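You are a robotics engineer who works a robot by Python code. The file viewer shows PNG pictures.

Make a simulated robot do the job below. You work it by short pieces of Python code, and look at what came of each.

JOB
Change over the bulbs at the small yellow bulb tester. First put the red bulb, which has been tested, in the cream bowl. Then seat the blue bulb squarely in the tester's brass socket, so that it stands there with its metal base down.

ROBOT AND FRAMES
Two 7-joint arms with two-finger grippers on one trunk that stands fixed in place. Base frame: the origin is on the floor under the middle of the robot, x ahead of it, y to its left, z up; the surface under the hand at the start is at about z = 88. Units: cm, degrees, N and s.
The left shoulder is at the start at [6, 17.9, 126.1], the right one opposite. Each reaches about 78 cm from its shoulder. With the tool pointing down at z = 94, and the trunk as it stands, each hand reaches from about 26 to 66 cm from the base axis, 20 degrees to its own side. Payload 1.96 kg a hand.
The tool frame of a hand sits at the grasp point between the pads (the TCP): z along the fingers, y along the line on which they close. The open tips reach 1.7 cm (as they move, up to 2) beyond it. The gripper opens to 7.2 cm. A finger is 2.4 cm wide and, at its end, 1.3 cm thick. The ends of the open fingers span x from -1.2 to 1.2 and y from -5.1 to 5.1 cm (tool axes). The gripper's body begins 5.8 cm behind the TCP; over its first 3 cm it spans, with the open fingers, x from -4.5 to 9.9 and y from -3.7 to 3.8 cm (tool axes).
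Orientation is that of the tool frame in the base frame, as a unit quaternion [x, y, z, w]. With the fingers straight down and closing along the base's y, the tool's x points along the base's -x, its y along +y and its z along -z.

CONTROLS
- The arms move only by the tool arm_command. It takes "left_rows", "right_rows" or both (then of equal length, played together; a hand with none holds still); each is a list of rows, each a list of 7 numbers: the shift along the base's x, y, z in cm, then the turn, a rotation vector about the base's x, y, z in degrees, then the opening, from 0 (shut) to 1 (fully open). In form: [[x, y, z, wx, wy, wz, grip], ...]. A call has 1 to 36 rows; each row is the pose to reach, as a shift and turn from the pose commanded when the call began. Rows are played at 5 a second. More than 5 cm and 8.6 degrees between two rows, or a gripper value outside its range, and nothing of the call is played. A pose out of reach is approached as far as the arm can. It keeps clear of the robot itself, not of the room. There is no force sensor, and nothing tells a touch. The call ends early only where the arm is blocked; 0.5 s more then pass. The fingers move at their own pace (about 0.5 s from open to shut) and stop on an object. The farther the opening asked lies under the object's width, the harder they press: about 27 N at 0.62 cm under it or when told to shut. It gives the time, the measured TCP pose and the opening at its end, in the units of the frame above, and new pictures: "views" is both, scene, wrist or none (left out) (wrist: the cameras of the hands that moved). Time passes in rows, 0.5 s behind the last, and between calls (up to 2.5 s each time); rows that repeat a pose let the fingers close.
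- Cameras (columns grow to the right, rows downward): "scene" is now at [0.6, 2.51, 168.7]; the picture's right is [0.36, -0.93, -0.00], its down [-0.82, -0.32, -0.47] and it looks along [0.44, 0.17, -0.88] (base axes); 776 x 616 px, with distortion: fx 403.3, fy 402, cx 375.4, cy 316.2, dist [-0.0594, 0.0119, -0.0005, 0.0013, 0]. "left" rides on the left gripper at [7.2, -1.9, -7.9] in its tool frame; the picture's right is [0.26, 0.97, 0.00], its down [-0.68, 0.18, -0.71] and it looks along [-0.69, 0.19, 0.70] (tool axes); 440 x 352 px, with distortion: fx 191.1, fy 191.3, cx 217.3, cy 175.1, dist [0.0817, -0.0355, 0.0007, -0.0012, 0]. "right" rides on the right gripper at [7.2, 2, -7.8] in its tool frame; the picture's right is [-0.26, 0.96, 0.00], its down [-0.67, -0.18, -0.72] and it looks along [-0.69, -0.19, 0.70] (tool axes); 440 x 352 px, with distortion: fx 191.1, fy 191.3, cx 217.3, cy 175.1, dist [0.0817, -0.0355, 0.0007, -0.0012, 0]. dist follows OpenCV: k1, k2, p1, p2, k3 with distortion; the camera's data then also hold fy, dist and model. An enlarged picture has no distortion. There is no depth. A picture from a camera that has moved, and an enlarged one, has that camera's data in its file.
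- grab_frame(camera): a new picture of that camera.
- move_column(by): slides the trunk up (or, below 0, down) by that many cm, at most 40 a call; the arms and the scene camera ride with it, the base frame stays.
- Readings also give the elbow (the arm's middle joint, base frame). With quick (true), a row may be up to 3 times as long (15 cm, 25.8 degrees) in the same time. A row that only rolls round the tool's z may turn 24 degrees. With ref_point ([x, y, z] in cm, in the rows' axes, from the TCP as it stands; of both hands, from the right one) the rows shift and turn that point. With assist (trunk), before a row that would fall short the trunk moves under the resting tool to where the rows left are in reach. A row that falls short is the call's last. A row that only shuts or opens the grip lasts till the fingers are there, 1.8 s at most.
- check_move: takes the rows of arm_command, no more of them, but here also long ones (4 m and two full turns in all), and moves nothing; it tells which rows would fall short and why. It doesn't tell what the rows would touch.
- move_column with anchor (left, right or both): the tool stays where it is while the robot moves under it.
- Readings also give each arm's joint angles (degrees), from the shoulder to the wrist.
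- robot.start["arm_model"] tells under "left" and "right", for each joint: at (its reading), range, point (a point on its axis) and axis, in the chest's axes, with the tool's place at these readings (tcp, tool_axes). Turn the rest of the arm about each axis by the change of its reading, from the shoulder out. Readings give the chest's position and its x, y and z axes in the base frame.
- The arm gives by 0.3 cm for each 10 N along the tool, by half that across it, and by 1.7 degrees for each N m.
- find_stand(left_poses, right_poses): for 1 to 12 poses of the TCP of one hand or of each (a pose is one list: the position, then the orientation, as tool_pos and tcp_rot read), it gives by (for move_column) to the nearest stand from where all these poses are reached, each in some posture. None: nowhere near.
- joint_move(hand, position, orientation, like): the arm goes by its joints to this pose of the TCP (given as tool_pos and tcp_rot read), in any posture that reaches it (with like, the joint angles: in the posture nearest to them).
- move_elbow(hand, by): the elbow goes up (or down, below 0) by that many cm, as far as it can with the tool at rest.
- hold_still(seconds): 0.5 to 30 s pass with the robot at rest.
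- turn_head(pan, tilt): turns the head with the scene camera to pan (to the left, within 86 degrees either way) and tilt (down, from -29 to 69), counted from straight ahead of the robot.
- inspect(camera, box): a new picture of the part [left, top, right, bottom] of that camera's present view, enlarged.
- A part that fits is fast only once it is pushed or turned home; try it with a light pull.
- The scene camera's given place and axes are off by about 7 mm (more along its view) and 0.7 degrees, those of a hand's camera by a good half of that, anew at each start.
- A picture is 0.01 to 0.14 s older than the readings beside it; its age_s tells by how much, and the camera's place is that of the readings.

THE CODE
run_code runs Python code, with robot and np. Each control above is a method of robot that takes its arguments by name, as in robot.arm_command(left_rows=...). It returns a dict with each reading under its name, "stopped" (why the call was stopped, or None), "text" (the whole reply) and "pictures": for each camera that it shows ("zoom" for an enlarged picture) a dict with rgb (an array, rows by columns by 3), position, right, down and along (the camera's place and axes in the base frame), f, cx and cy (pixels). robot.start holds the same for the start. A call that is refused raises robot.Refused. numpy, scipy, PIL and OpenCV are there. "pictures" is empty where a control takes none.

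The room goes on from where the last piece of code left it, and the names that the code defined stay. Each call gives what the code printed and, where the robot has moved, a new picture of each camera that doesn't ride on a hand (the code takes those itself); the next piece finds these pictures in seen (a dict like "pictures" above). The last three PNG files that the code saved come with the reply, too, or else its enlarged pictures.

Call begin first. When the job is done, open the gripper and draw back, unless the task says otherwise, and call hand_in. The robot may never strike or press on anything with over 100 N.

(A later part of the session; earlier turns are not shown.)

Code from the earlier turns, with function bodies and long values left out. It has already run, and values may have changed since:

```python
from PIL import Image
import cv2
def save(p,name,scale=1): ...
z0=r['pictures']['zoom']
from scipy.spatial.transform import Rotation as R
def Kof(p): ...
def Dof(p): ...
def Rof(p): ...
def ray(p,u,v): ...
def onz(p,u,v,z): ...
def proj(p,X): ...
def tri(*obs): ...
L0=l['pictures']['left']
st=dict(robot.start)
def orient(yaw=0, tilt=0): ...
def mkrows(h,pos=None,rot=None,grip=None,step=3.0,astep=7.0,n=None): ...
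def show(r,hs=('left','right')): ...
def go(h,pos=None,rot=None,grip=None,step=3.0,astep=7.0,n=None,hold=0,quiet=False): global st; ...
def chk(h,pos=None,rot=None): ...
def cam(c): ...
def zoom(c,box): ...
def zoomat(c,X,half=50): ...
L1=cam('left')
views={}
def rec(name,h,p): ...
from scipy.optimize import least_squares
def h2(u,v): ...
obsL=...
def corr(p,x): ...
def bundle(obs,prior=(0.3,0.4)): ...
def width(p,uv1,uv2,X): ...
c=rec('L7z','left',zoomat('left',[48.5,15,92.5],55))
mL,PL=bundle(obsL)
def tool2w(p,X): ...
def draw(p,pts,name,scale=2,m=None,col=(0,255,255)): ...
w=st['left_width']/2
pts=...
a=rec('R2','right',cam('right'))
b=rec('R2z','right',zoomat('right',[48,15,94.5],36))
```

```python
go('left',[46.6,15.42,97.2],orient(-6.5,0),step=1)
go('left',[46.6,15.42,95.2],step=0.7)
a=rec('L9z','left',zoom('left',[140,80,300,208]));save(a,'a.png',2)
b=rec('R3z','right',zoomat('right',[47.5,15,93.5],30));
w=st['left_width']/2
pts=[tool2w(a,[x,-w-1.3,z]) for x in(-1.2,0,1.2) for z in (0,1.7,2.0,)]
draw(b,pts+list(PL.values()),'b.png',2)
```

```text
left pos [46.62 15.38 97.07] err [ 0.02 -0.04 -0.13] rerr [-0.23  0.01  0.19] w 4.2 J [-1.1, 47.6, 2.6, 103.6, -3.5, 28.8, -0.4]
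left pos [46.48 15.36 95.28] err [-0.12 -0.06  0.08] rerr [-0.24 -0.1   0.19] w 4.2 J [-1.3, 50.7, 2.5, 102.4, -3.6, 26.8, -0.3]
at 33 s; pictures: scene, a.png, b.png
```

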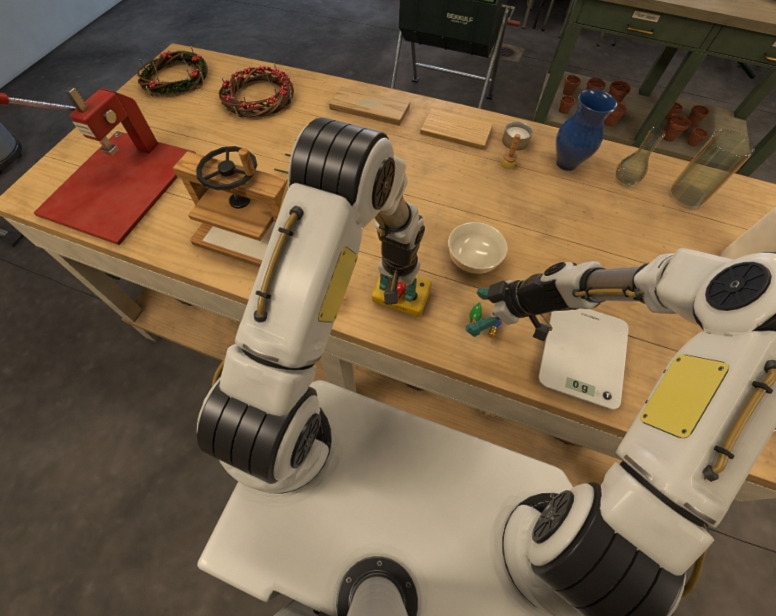

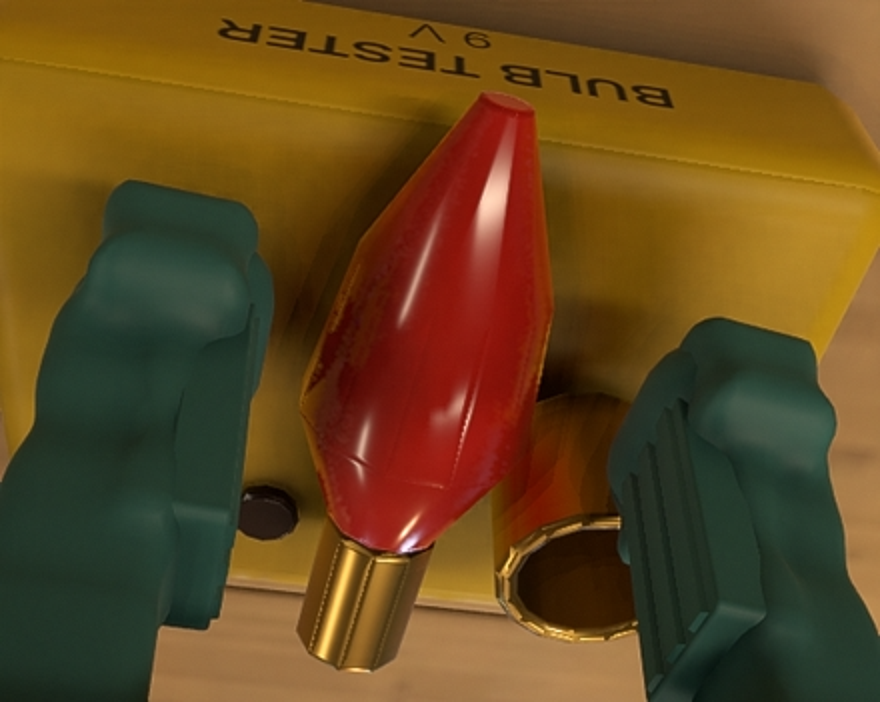

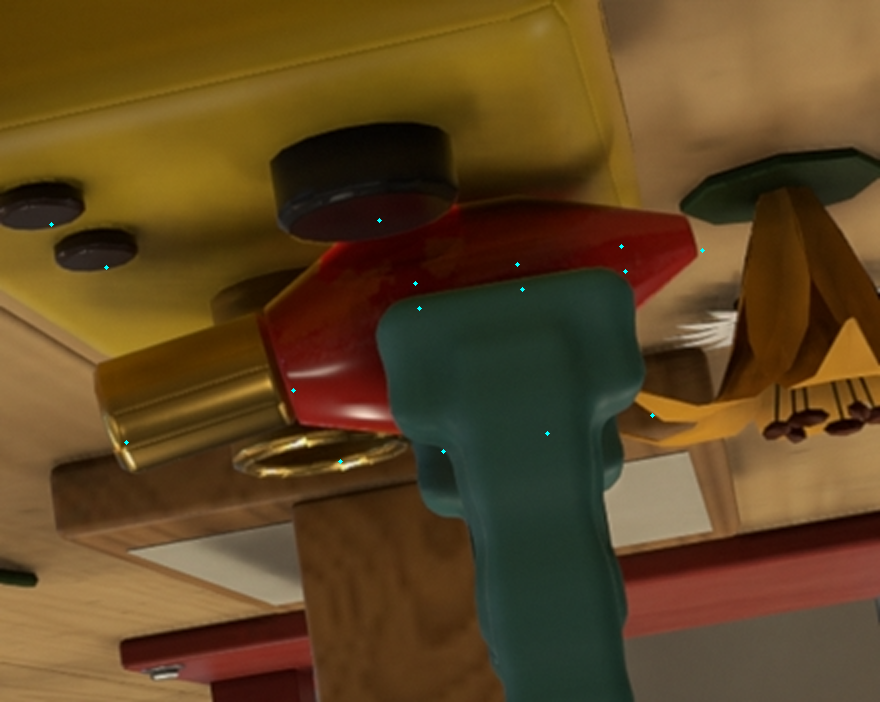

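```python
go('left',[46.65,15.38,94.5],n=3,hold=1)
a=rec('L10z','left',zoom('left',[140,80,300,208]));save(a,'a.png',2)
b=rec('R4z','right',zoomat('right',[47.5,15,93.5],30));save(b,'b.png',2)
```

```text
left pos [46.55 15.36 94.53] err [-0.1  -0.02  0.03] rerr [-0.23  0.01  0.19] w 4.2 J [-1.5, 52.1, 2.4, 101.7, -3.6, 26.2, -0.1]
at 34 s; pictures: scene, a.png, b.png
```

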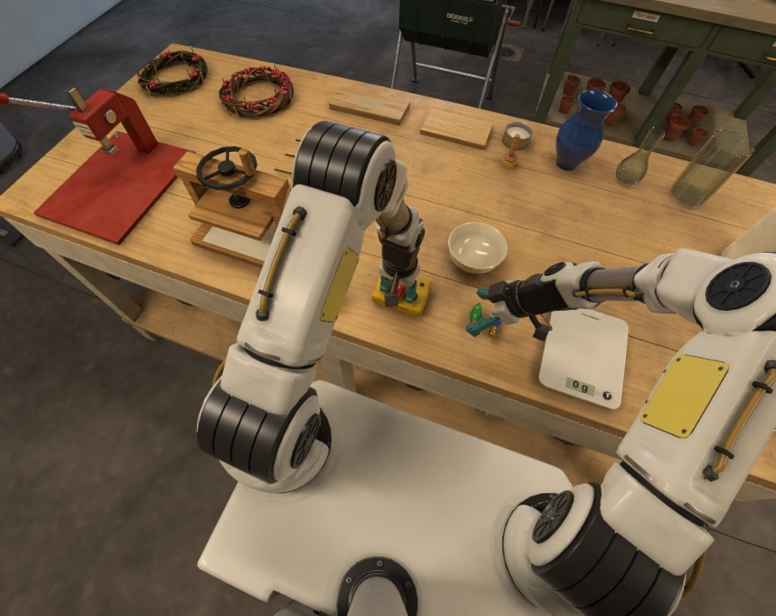

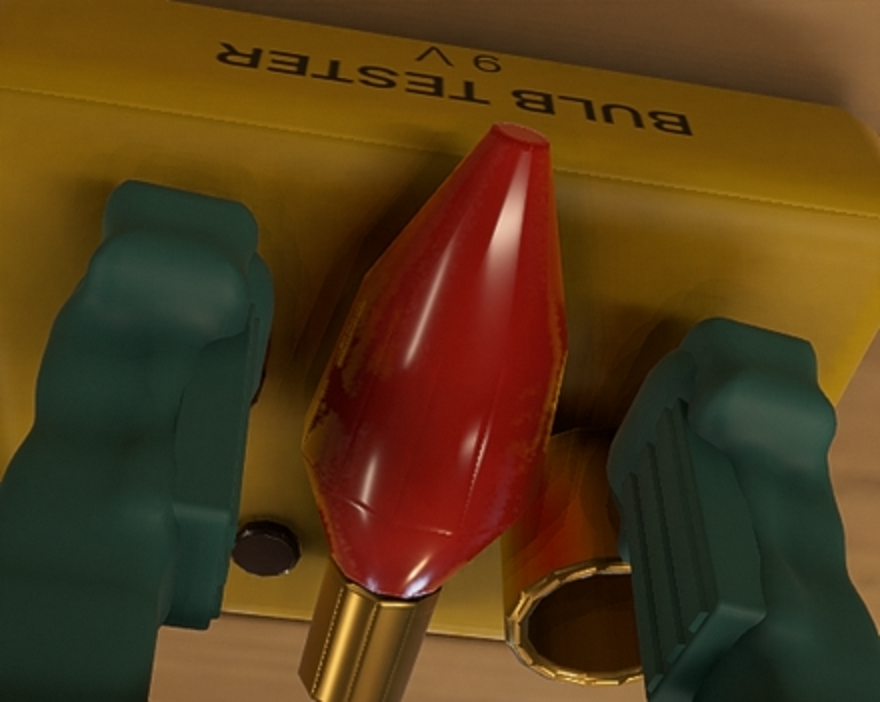

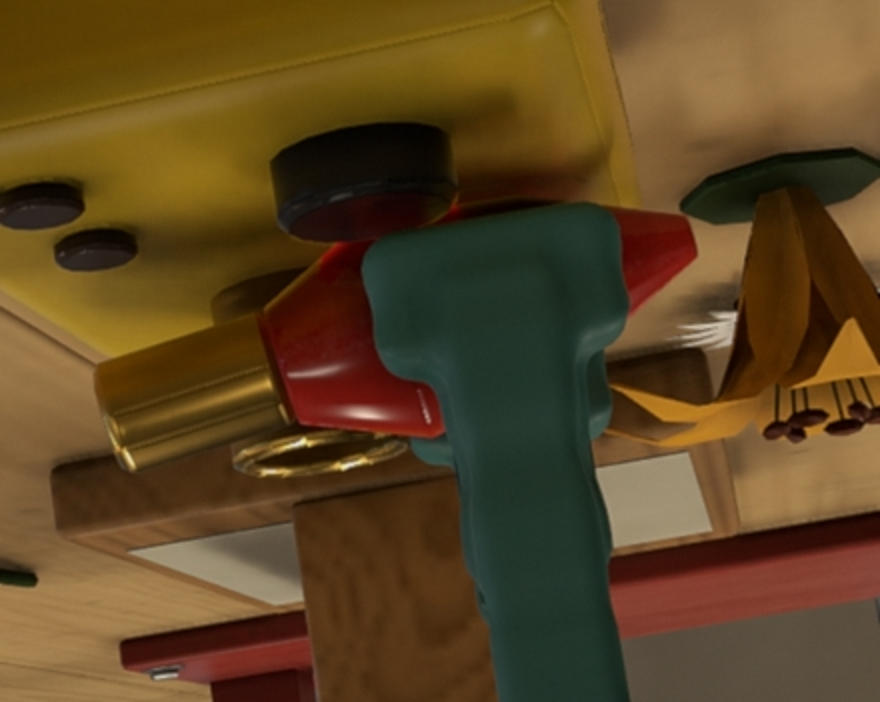

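```python
go('left',grip=3.2/7.2,n=1,hold=1)
go('left',grip=2.4/7.2,n=1,hold=3)
a=rec('L11z','left',zoom('left',[140,80,300,208]));save(a,'a.png',2)
go('left',[46.6,15.3,96.5],step=0.6)
b=rec('R5z','right',zoomat('right',[47.5,15,94.5],34));save(b,'b.png',2)
c=rec('L12z','left',zoom('left',[140,80,300,208]));save(c,'c.png',2)
```

```text
left pos [46.53 15.41 94.55] err [-0.12  0.03  0.05] rerr [-0.23  0.01  0.19] w 3.19 J [-1.4, 52.1, 2.4, 101.7, -3.6, 26.3, -0.2]
left pos [46.51 15.41 94.56] err [-0.14  0.03  0.06] rerr [-0.13 -0.22  0.31] w 2.72 J [-1.7, 51.9, 2.1, 102.1, -3.7, 25.8, 0.1]
left pos [46.45 15.22 96.41] err [-0.15 -0.08 -0.09] rerr [-0.13 -0.22  0.31] w 2.72 J [-1.6, 48.5, 2.3, 103.5, -3.6, 27.7, 0.0]
at 37 s; pictures: scene, a.png, b.png, c.png
```

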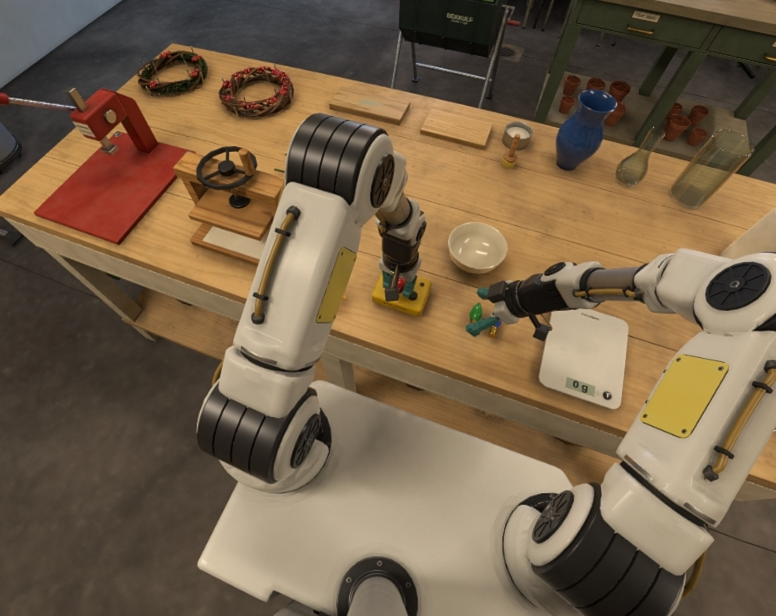

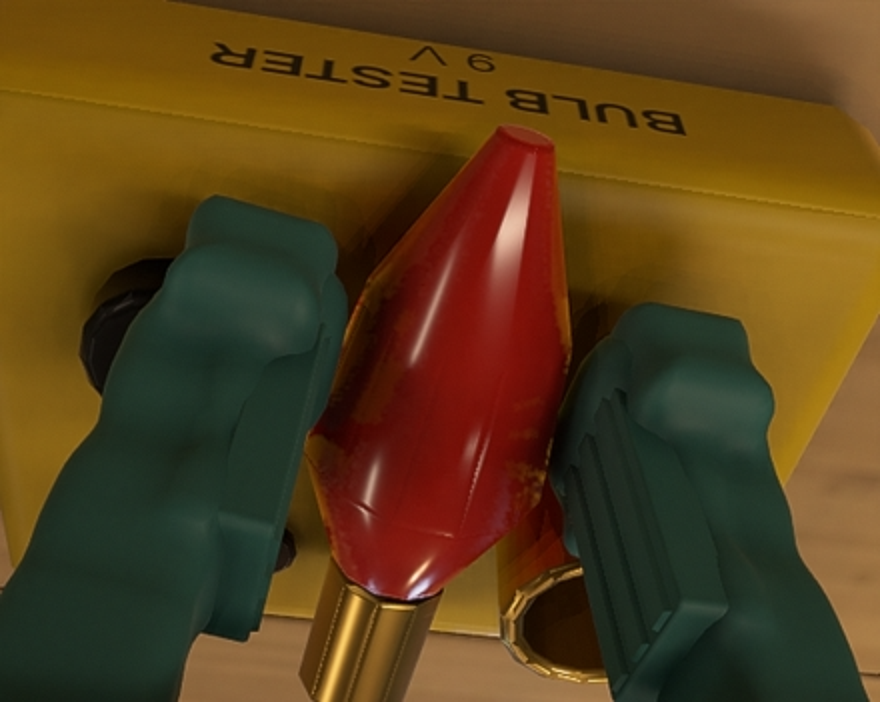

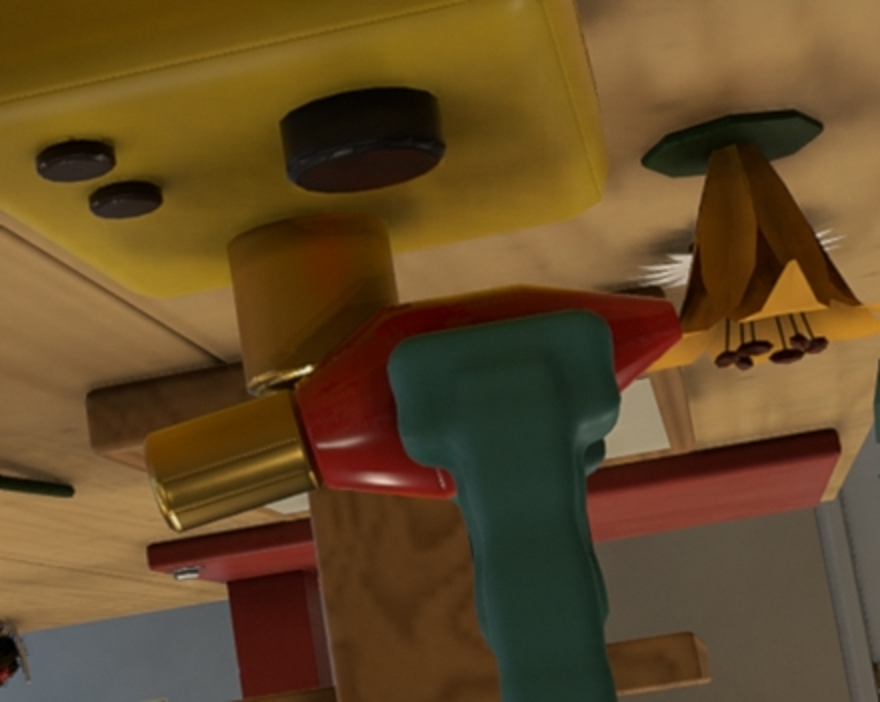

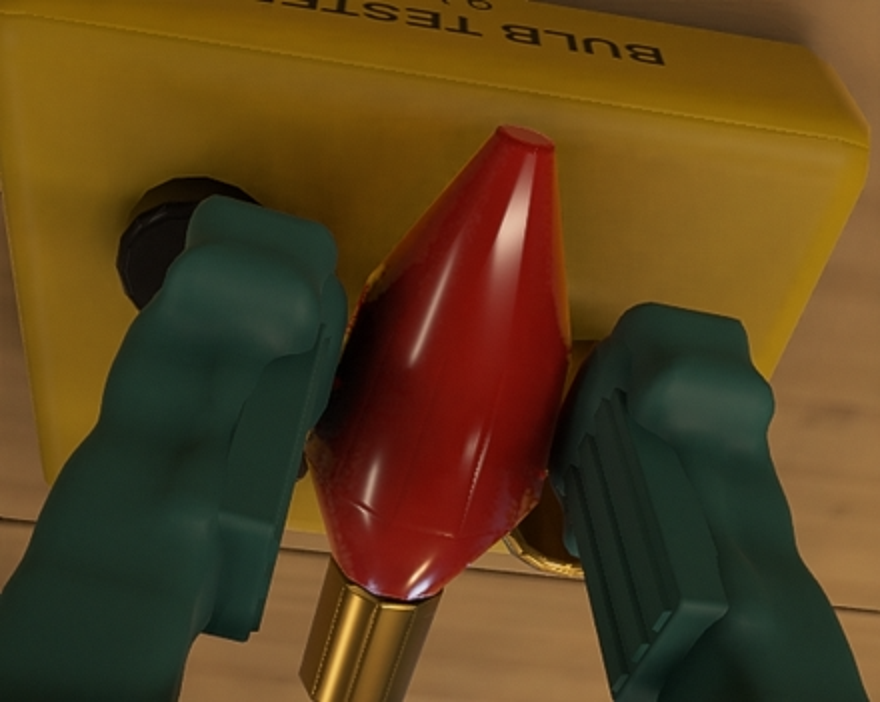

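```python
go('left',[46.6,15.3,103],step=1.5)
go('right',[44,-16,108],orient(90,35))
go('left',[56,10,104],orient(-20,0),step=2)
a=rec('L13','left',cam('left'));save(a,'a.png',2)
b=rec('L13z','left',zoomat('left',[64,1.6,92],75));save(b,'b.png',2)
chk('left',[63,2,92],orient(-20,0))
chk('left',[63,2,104],orient(-20,0))
```

```text
left pos [ 46.35  15.19 102.97] err [-0.25 -0.11 -0.03] rerr [-0.13 -0.22  0.31] w 2.72 J [-1.2, 37.7, 3.0, 107.0, -3.0, 35.1, -0.3]
right pos [ 43.74 -15.94 108.18] err [-0.26  0.06  0.18] rerr [-0.03  0.1  -0.05] w 7.22 J [40.3, 37.0, 31.3, 111.6, 22.0, 46.2, -119.7]
left pos [ 55.89   9.94 103.96] err [-0.11 -0.06 -0.04] rerr [-0.11  0.02 -0.04] w 2.72 J [-4.8, 52.7, 6.2, 76.3, -6.1, 51.1, -7.7]
left hand would fall short: row 2, 3, 4 (row 2: joint 6 at its end (1 is at the shoulder); short by 0.4 cm and 0.0 degrees; no clear posture reaches the last pose from here; it does with the tool turned by [-10.0, -28.0, 0.0] degrees about the base axes; with assist the robot looks for a place from which the rows are in reach)
left hand would fall short: row 1, 2, 3 (row 1: joint 6 at its end (1 is at the shoulder); short by 1.1 cm and 0.0 degrees; no clear posture reaches the last pose from here; it does with the tool turned by [-5.0, -14.0, 0.0] degrees about the base axes; with assist the robot looks for a place from which the rows are in reach)
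at 42 s; pictures: scene, a.png, b.png
```

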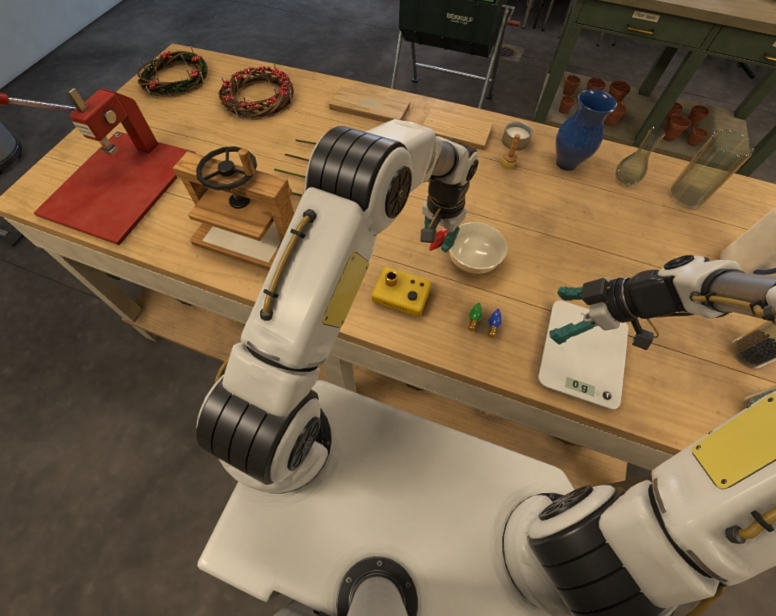

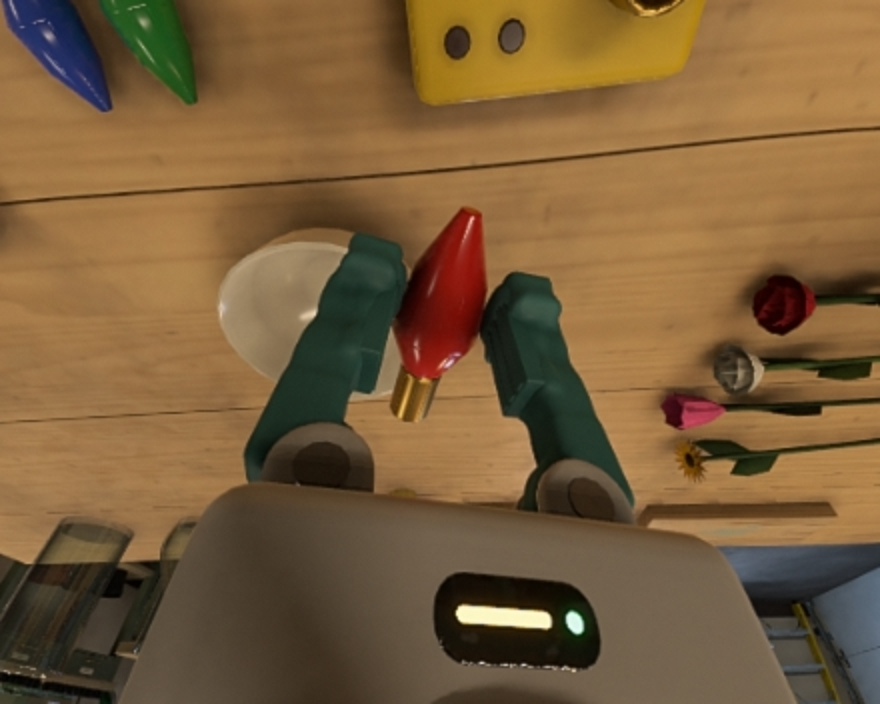

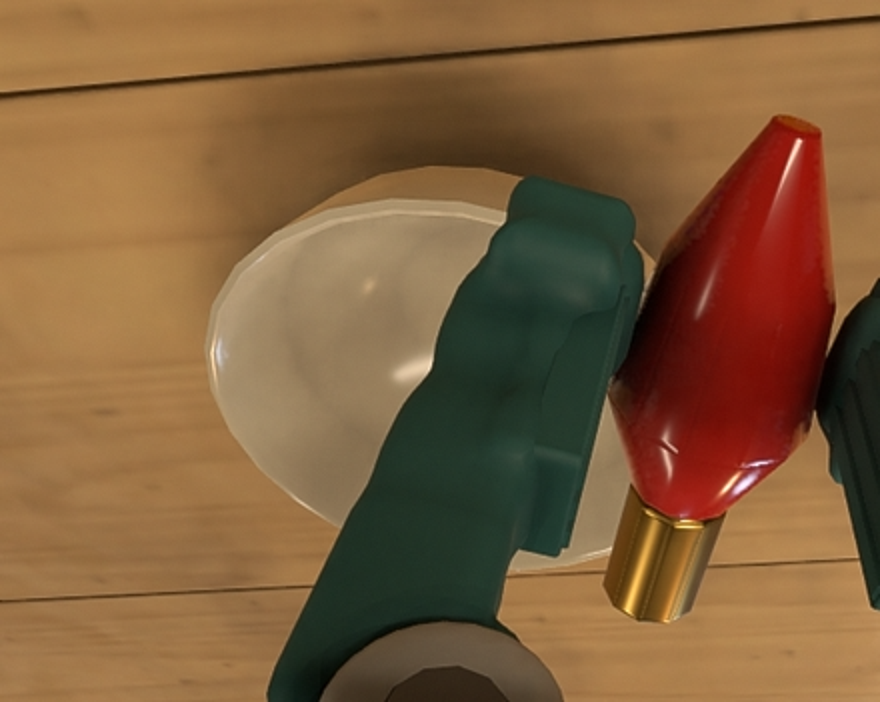

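```python
b=corr(views['L13z'],mL); l1=dict(L1); l1['tq']=views['L1z']['tq']; l1=corr(l1,mL)
rimb=[(206,345),(215,300),(240,260),(290,223),(340,204),(400,198),(470,202),(215,400),(250,460),(300,502),(560,567),(600,556)]
rim1=[(74,320),(85,293),(120,279),(170,277),(215,288),(90,358),(130,388),(180,408),(225,417)]
rims=[(421,150),(440,97),(480,69),(530,59),(580,66),(630,92),(665,130),(676,172),(662,215),(620,250),(560,261),(500,250),(450,220)]
def res(z):
    out=[]
    for p,pts,f in ((b,rimb,h2),(l1,rim1,h2)):
        for uv in pts: out.append(np.linalg.norm(onz(p,*f(*uv),z[2])[:2]-z[:2])-z[3])
    for uv in rims: out.append(np.linalg.norm(onz(z0,*uv,z[2])[:2]-z[:2]-z[4:6])-z[3])
    return out+list(z[4:6]*.05)
s=least_squares(res,[64,1.6,93,6.8,0,0]);print(s.x,np.abs(s.fun).max());bowl=s.x
print('scene sock',onz(z0,179,289,PL['sock'][2]),PL['sock'])
# blue / green tips from left views
a=corr(views['L13'],mL); a8=corr(views['L8'],mL); l0=dict(L0); l0['tq']=R.from_quat(robot.start['left_tcp_rot']); l0=corr(l0,mL)
print('green tip',tri((a,*h2(190,101)),(l1,*h2(101,125)),(a8,*h2(88,253)),(l0,85,85)))
print('blue tip',tri((a,*h2(106,109)),(l0,56,77)))
for t in (10,15,20): chk('left',[bowl[0]-1,bowl[1],92],orient(-16,t))
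for t in (10,15,20): print(robot.find_stand(left_poses=[[bowl[0]-1,bowl[1],z,*orient(-16,t).as_quat()] for z in (92,100)])['text'])
```

```text
[65.82  1.92 93.28  7.01 -1.06 -0.24] 0.23216313472942485
scene sock [48.74 17.36 94.12] [49.6  17.88 94.12]
green tip (array([52.96, -2.24, 89.26]), array([0.08, 0.08, 0.  , 0.14]))
blue tip (array([53.05, -6.81, 88.95]), array([0.12, 0.12]))
left hand would fall short: row 4 (row 4: joint 6 at its end (1 is at the shoulder); short by 1.5 cm and 1.0 degrees; the last pose is in reach with the trunk moved by -5.0 cm; with assist the robot looks for a place from which the rows are in reach)
every row is in reach
every row is in reach
by: None
by: None
by: -10.0
at 42 s; pictures: scene
```

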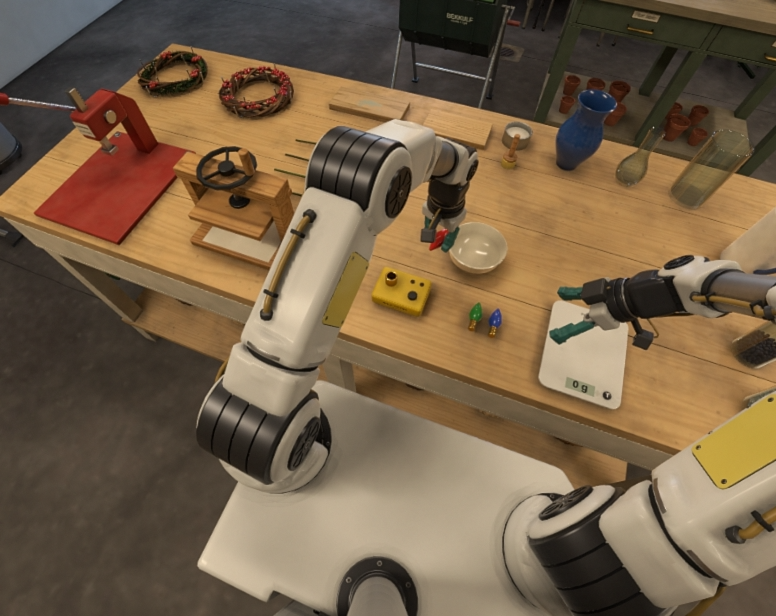

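```python
r=robot.move_column(by=-6,anchor='both');st=r;show(r);print(r['chest position'])
chk('left',[64.6,2.25,99],orient(-16,16))
chk('left',[64.6,2.25,91.3],orient(-16,16))
go('left',[64.6,2.25,99],orient(-16,16),step=2,astep=4)
go('left',[64.6,2.25,93.5],step=1.5)
a=rec('L14','left',cam('left'));save(a,'a.png',2)
b=rec('L14z','left',zoom('left',[140,80,300,208]));save(b,'b.png',2)
print(st['chest position'])
```

```text
left pos [ 55.9    9.96 103.95] err [-0.1  -0.04 -0.05] rerr [-0.11  0.02 -0.04] w 2.72 J [-4.0, 49.2, 7.4, 76.4, -6.6, 54.6, -7.3]
right pos [ 43.73 -15.9  108.21] err [-0.27  0.1   0.21] rerr [-0.03  0.1  -0.05] w 7.22 J [41.0, 32.0, 32.2, 111.9, 23.3, 50.3, -118.2]
[0.42, -0.15, 123.06]
every row is in reach
every row is in reach
left pos [64.48  2.37 99.08] err [-0.12  0.12  0.08] rerr [ 0.06 -0.04 -0.14] w 2.72 J [-12.0, 68.0, 5.8, 52.5, -6.9, 43.6, 1.6]
left pos [64.43  2.36 93.48] err [-0.17  0.11 -0.02] rerr [ 0.06 -0.04 -0.14] w 2.72 J [-12.4, 76.0, 5.5, 48.1, -7.0, 40.0, 1.6]
[0.45, -0.18, 123.07]
at 47 s; pictures: scene, a.png, b.png
```

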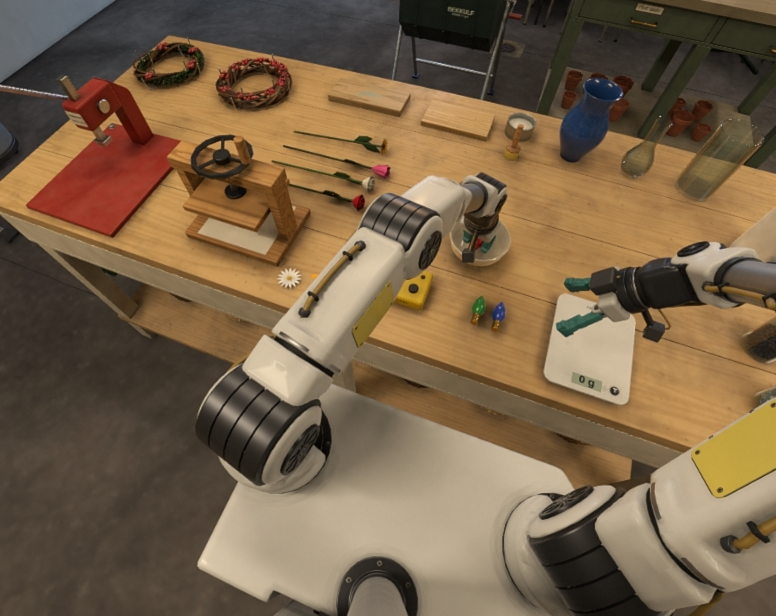

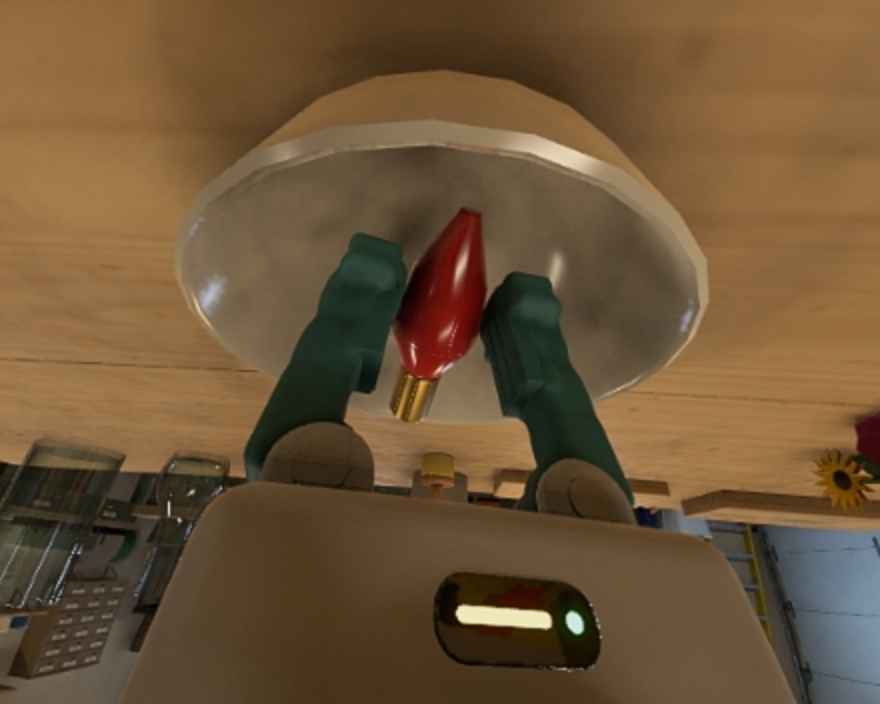

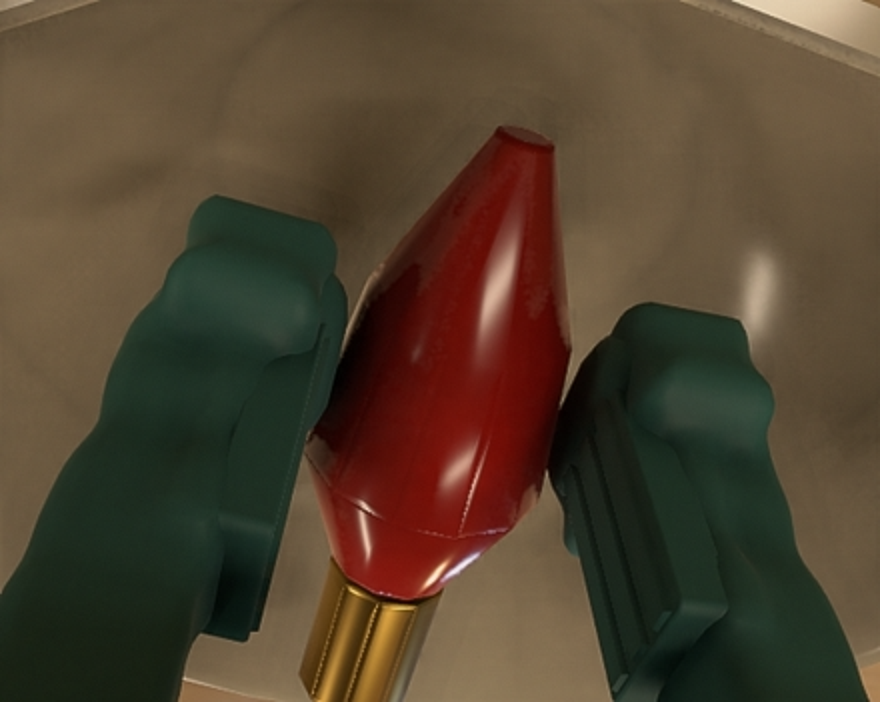

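```python
def redtip(p):
    im=p['rgb'].astype(float); m=(im[...,0]>2.2*im[...,1])&(im[...,0]>35)
    m=cv2.morphologyEx(m.astype('uint8'),cv2.MORPH_OPEN,np.ones((3,3)))>0
    v,u=np.nonzero(m); k=v<v.min()+12
    return np.array([u[k].mean(),v[k].mean(),m.sum()])
t0=redtip(views['L14z']);print(t0)
for z in (92.4,92.0,91.7,91.45,91.25):
    go('left',[64.8,2.2,z],n=2,quiet=True)
    b=zoom('left',[140,80,300,208]);t=redtip(b);print(z,st['left_tool_pos'],t)
    if abs(t[1]-t0[1])>2: break
save(b,'b.png',2)
a=cam('left');save(a,'a.png',2)
```

```text
[  256.21    71.72 16876.  ]
92.4 [64.55, 2.11, 92.37] [  256.84    71.59 16987.  ]
92.0 [64.53, 2.22, 91.84] [  258.05    70.93 16989.  ]
91.7 [64.66, 2.24, 91.74] [  255.9     81.57 16726.  ]
at 49 s; pictures: scene, b.png, a.png
```

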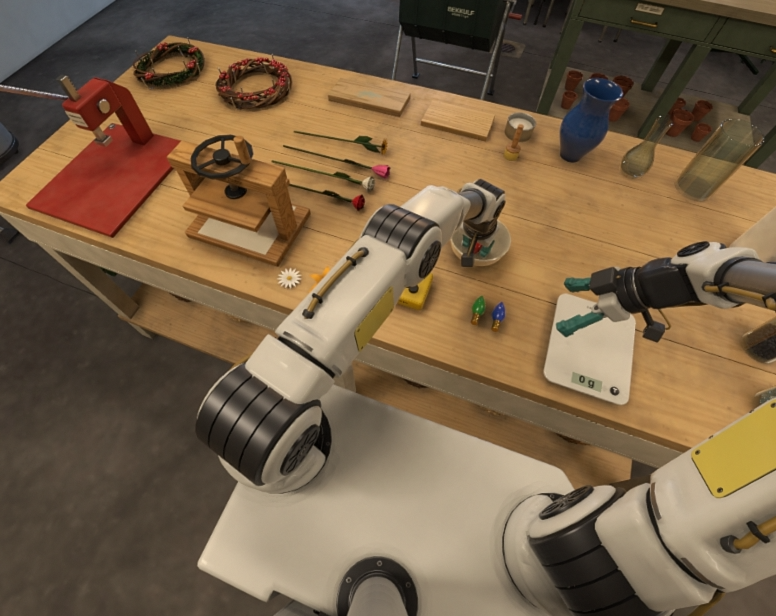

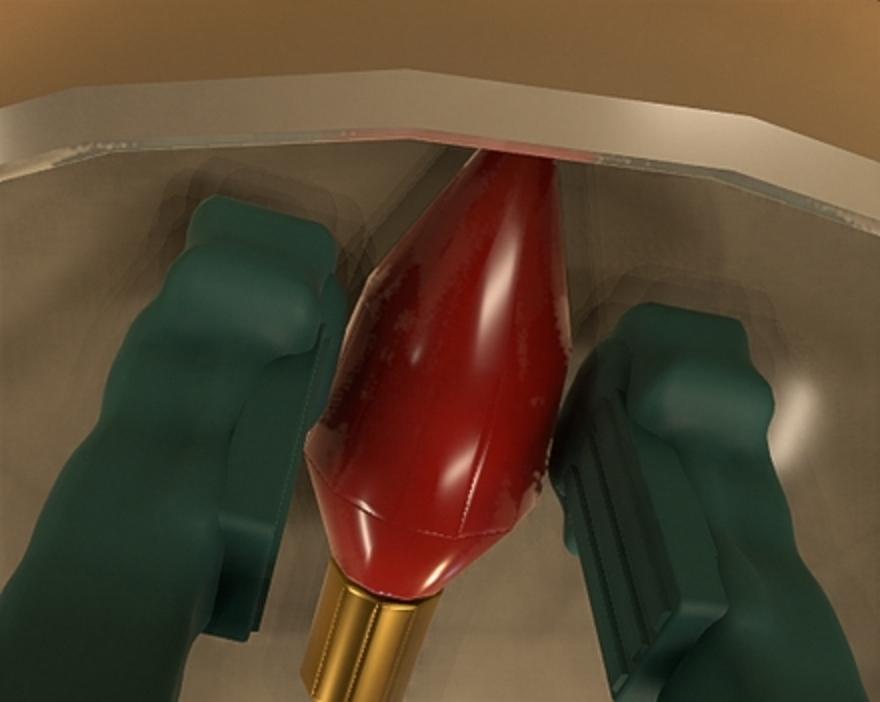

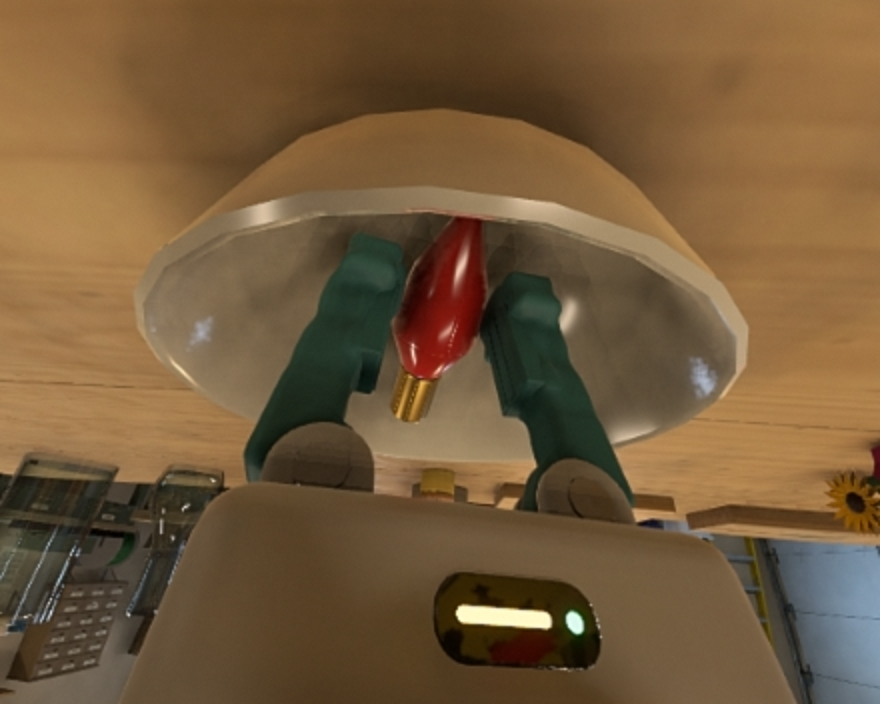

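```python
go('left',[64.8,2.2,91.45],n=2)
b=zoom('left',[140,80,300,208]);save(b,'b.png',2)
go('left',grip=3.1/7.2,n=1,hold=2)
go('left',grip=4.0/7.2,n=1,hold=2)
a=zoom('left',[140,80,300,208]);save(a,'a.png',2)
go('left',[64.3,2.35,95],step=1)
go('left',[62,3,102],step=2)
c=cam('left');save(c,'c.png',2)
```

```text
left pos [64.68  2.24 91.38] err [-0.12  0.04 -0.07] rerr [ 0.06 -0.04 -0.14] w 2.72 J [-12.6, 80.7, 5.5, 43.1, -7.0, 40.3, 1.3]
left pos [64.7   2.23 91.36] err [-0.1   0.03 -0.09] rerr [ 0.07  0.09 -0.12] w 3.13 J [-12.6, 80.9, 5.4, 42.7, -7.0, 40.5, 1.3]
left pos [64.73  2.2  91.35] err [-0.07  0.   -0.1 ] rerr [ 0.09  0.2  -0.13] w 3.98 J [-12.7, 81.1, 5.4, 42.3, -7.0, 40.8, 1.3]
left pos [64.06  2.39 95.01] err [-0.24  0.04  0.01] rerr [ 0.07  0.09 -0.12] w 3.98 J [-12.2, 72.9, 5.4, 51.0, -6.9, 40.3, 1.6]
left pos [ 61.82   2.92 101.96] err [-0.18 -0.08 -0.04] rerr [ 0.07  0.09 -0.12] w 3.98 J [-11.5, 57.1, 5.6, 67.3, -6.5, 39.8, 2.2]
at 55 s; pictures: scene, b.png, a.png, c.png
```

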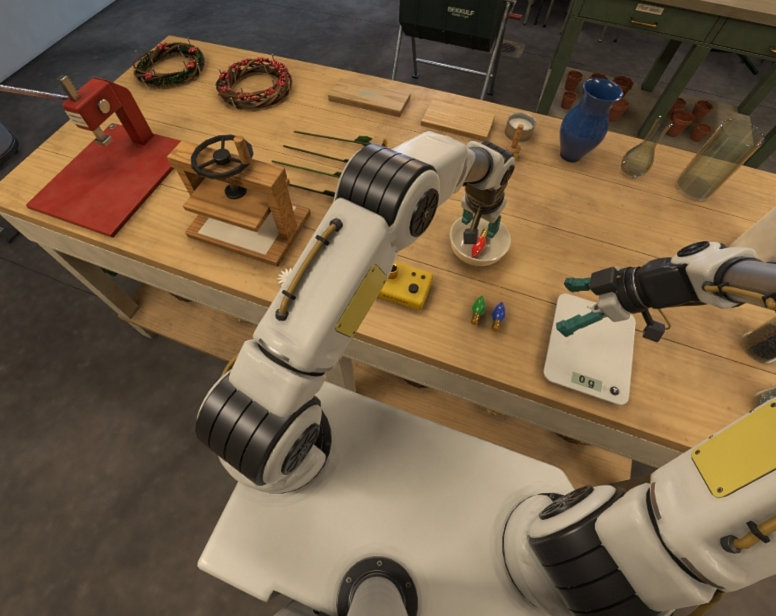

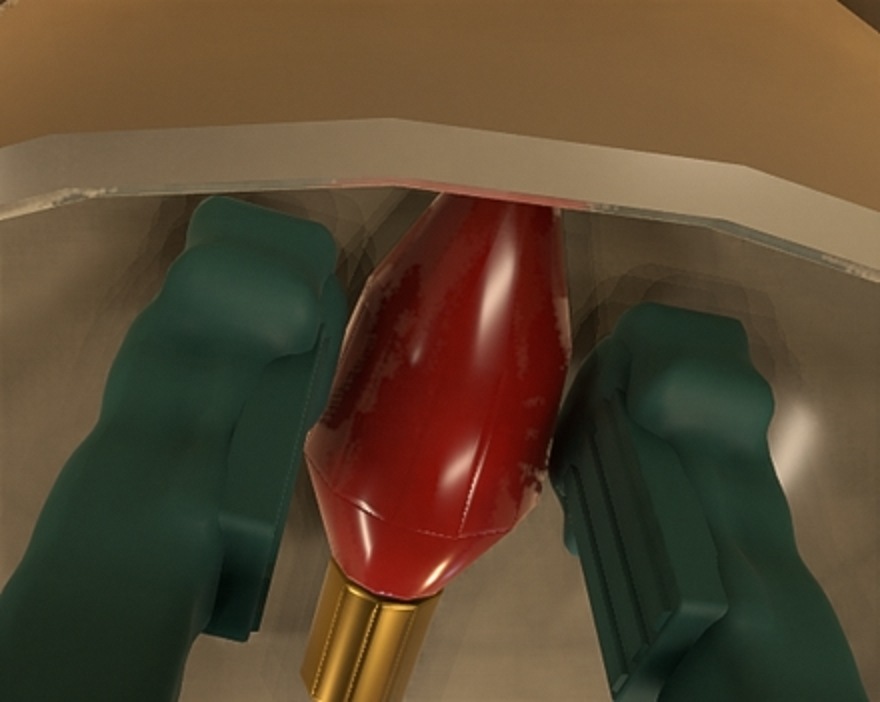

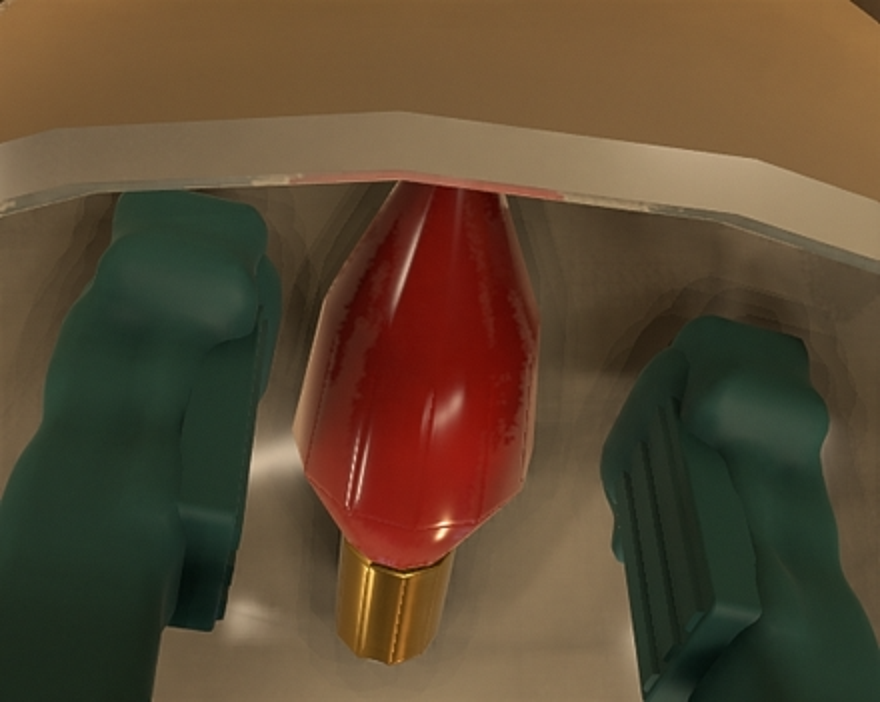

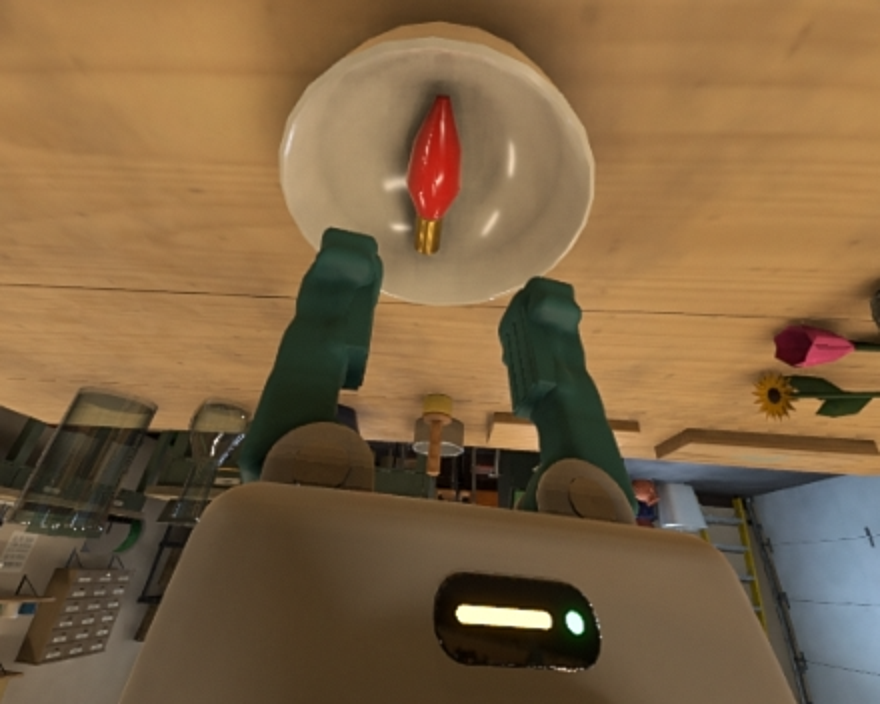

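```python
go('right',[42,-27,110],orient(90,35),quiet=True)
go('left',[50,-5,100],orient(0,0))
a=rec('B1','left',zoomat('left',[49,-5,89.7],60));save(a,'a.png',2)
go('left',[49,-4,99],orient(-70,0))
b=rec('B2','left',zoomat('left',[49,-5,89.7],60));save(b,'b.png',2)
go('left',[44,-5,98],orient(-20,15))
c=rec('B3','left',zoomat('left',[49,-5,89.7],50));save(c,'c.png',2)
```

```text
left pos [49.64 -5.1  99.85] err [-0.36 -0.1  -0.15] rerr [ 0.   -0.23  0.  ] w 3.98 J [-26.4, 51.8, 2.0, 80.1, -2.2, 47.9, 29.0]
left pos [48.78 -4.09 99.  ] err [-0.22 -0.09  0.  ] rerr [-0.06  0.32  0.11] w 3.98 J [-15.2, 52.2, 16.5, 83.7, -17.9, 46.7, -31.9]
left pos [43.71 -5.   97.87] err [-0.29  0.   -0.13] rerr [-0.14  0.08 -0.01] w 3.98 J [-34.1, 40.6, -1.9, 108.8, -7.2, 15.9, 19.7]
at 62 s; pictures: scene, a.png, b.png, c.png
```

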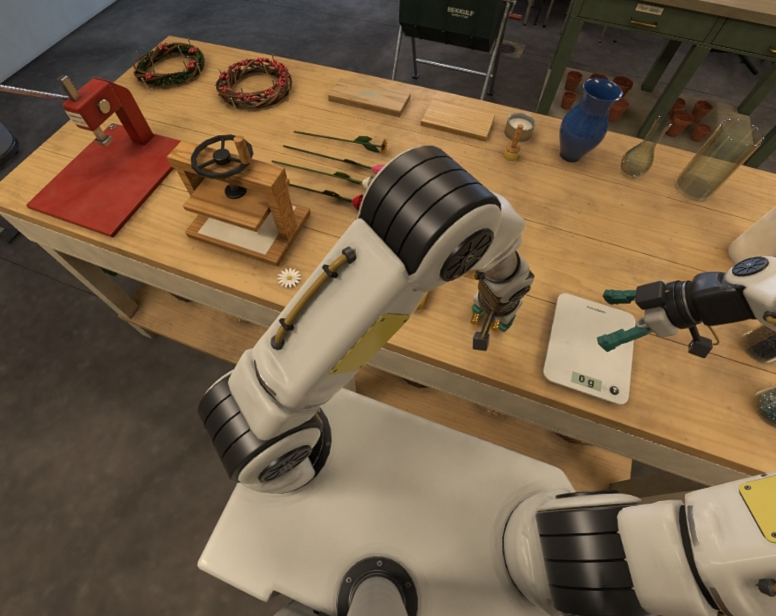

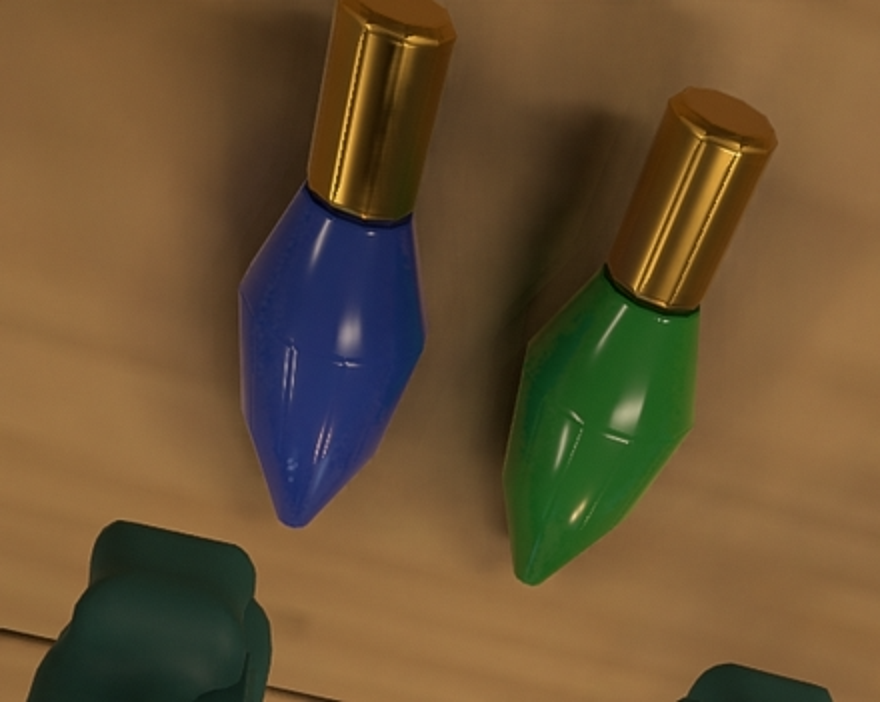

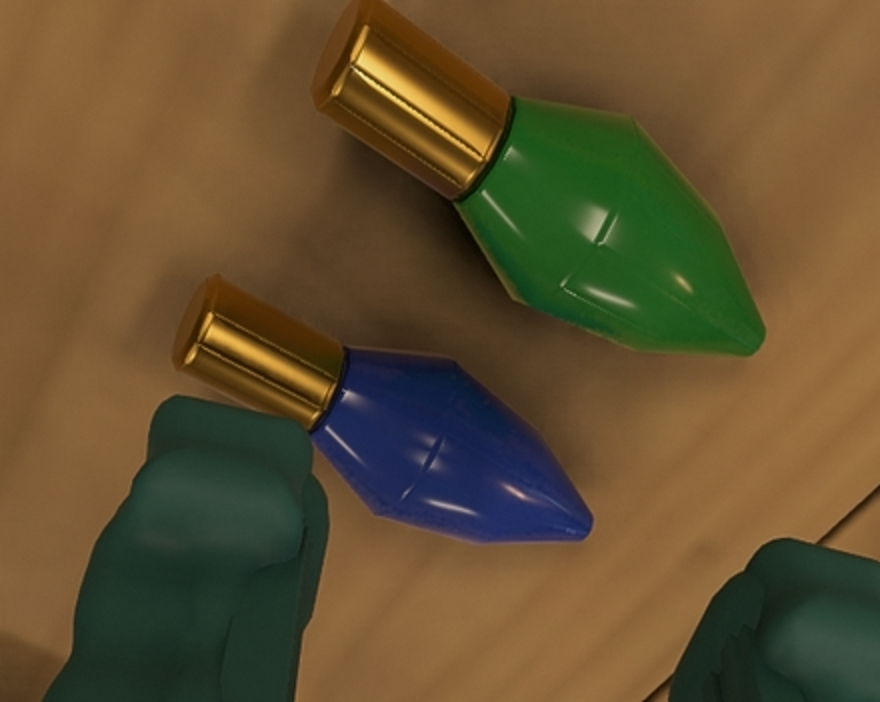

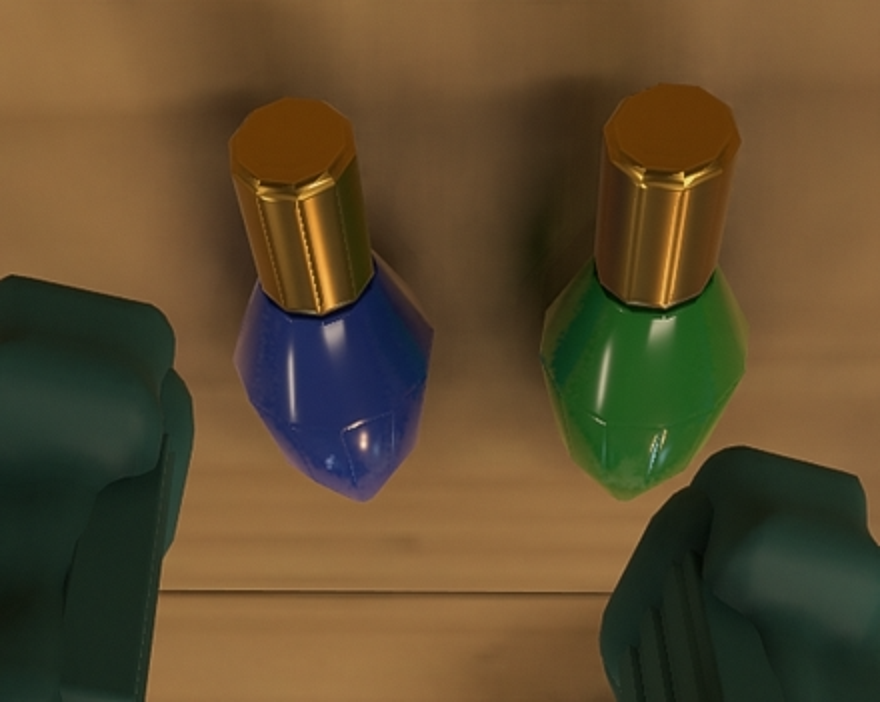

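```python
V=lambda n: corr(views[n],mL)
def T(d): return tri(*[(V(n),*h2(*uv)) for n,uv in d.items()])
bb=T({'B1':(397,10),'B2':(197,321),'B3':(292,142)});print('blue base',bb)
bn=T({'B1':(361,197),'B2':(329,388),'B3':(317,268)});print('blue neck',bn)
bm=T({'B1':(333,318),'B2':(416,437),'B3':(334,345)});print('blue belly',bm)
bt=T({'B1':(294,516),'B2':(586,527)});print('blue tip',bt)
gb=T({'B1':(723,117),'B2':(341,50),'B3':(672,130)});print('green base',gb)
gm=T({'B1':(610,387),'B2':(574,208),'B3':(644,350)});print('green belly',gm)
gt=T({'B1':(530,573),'B2':(755,342)});print('green tip',gt)
ax=bt[0]-bb[0];print(np.linalg.norm(ax),ax/np.linalg.norm(ax),np.linalg.norm(bn[0]-bb[0]),np.linalg.norm(bm[0]-bb[0]))
for name,p,rot in [('setdown yaw90',[39,-3,91],orient(90,0)),('setdown yaw120',[39,-3,91],orient(120,0)),
   ('pick yaw90',[39,1,90.7],orient(90,-45)),('pick yaw120',[39,1,90.7],orient(120,-45)),('pick yaw135',[39,1,90.7],orient(135,-45)),('direct',[49,-6.8,90.7],orient(0,-35)),
   ('insert',[49.6,17.9,96],orient(0,45))]:
    print(name,end=': ');chk('left',p,rot)
```

```text
blue base (array([45.38, -6.94, 90.38]), array([0.04, 0.05, 0.03]))
blue neck (array([47.64, -6.93, 90.01]), array([0.05, 0.06, 0.01]))
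blue belly (array([49.39, -6.97, 89.71]), array([0.01, 0.05, 0.04]))
blue tip (array([53.07, -6.94, 89.3 ]), array([0.06, 0.06]))
green base (array([45.35, -2.51, 90.45]), array([0.05, 0.07, 0.03]))
green belly (array([49.2 , -2.48, 90.  ]), array([0.06, 0.04, 0.04]))
green tip (array([53.02, -2.52, 89.39]), array([0.08, 0.08]))
7.7602958420756885 [ 0.99 -0.   -0.14] 2.2821583361634694 4.056978445006693
setdown yaw90: every row is in reach
setdown yaw120: every row is in reach
pick yaw90: every row is in reach
pick yaw120: every row is in reach
pick yaw135: every row is in reach
direct: left hand would fall short: row 4, 5, 6, 7 (row 4: joint 6 at its end (1 is at the shoulder); short by 0.3 cm and 2.0 degrees; the last pose is in reach with the trunk moved by -15.0 cm; with assist the robot looks for a place from which the rows are in reach)
insert: every row is in reach
at 62 s; pictures: scene
```

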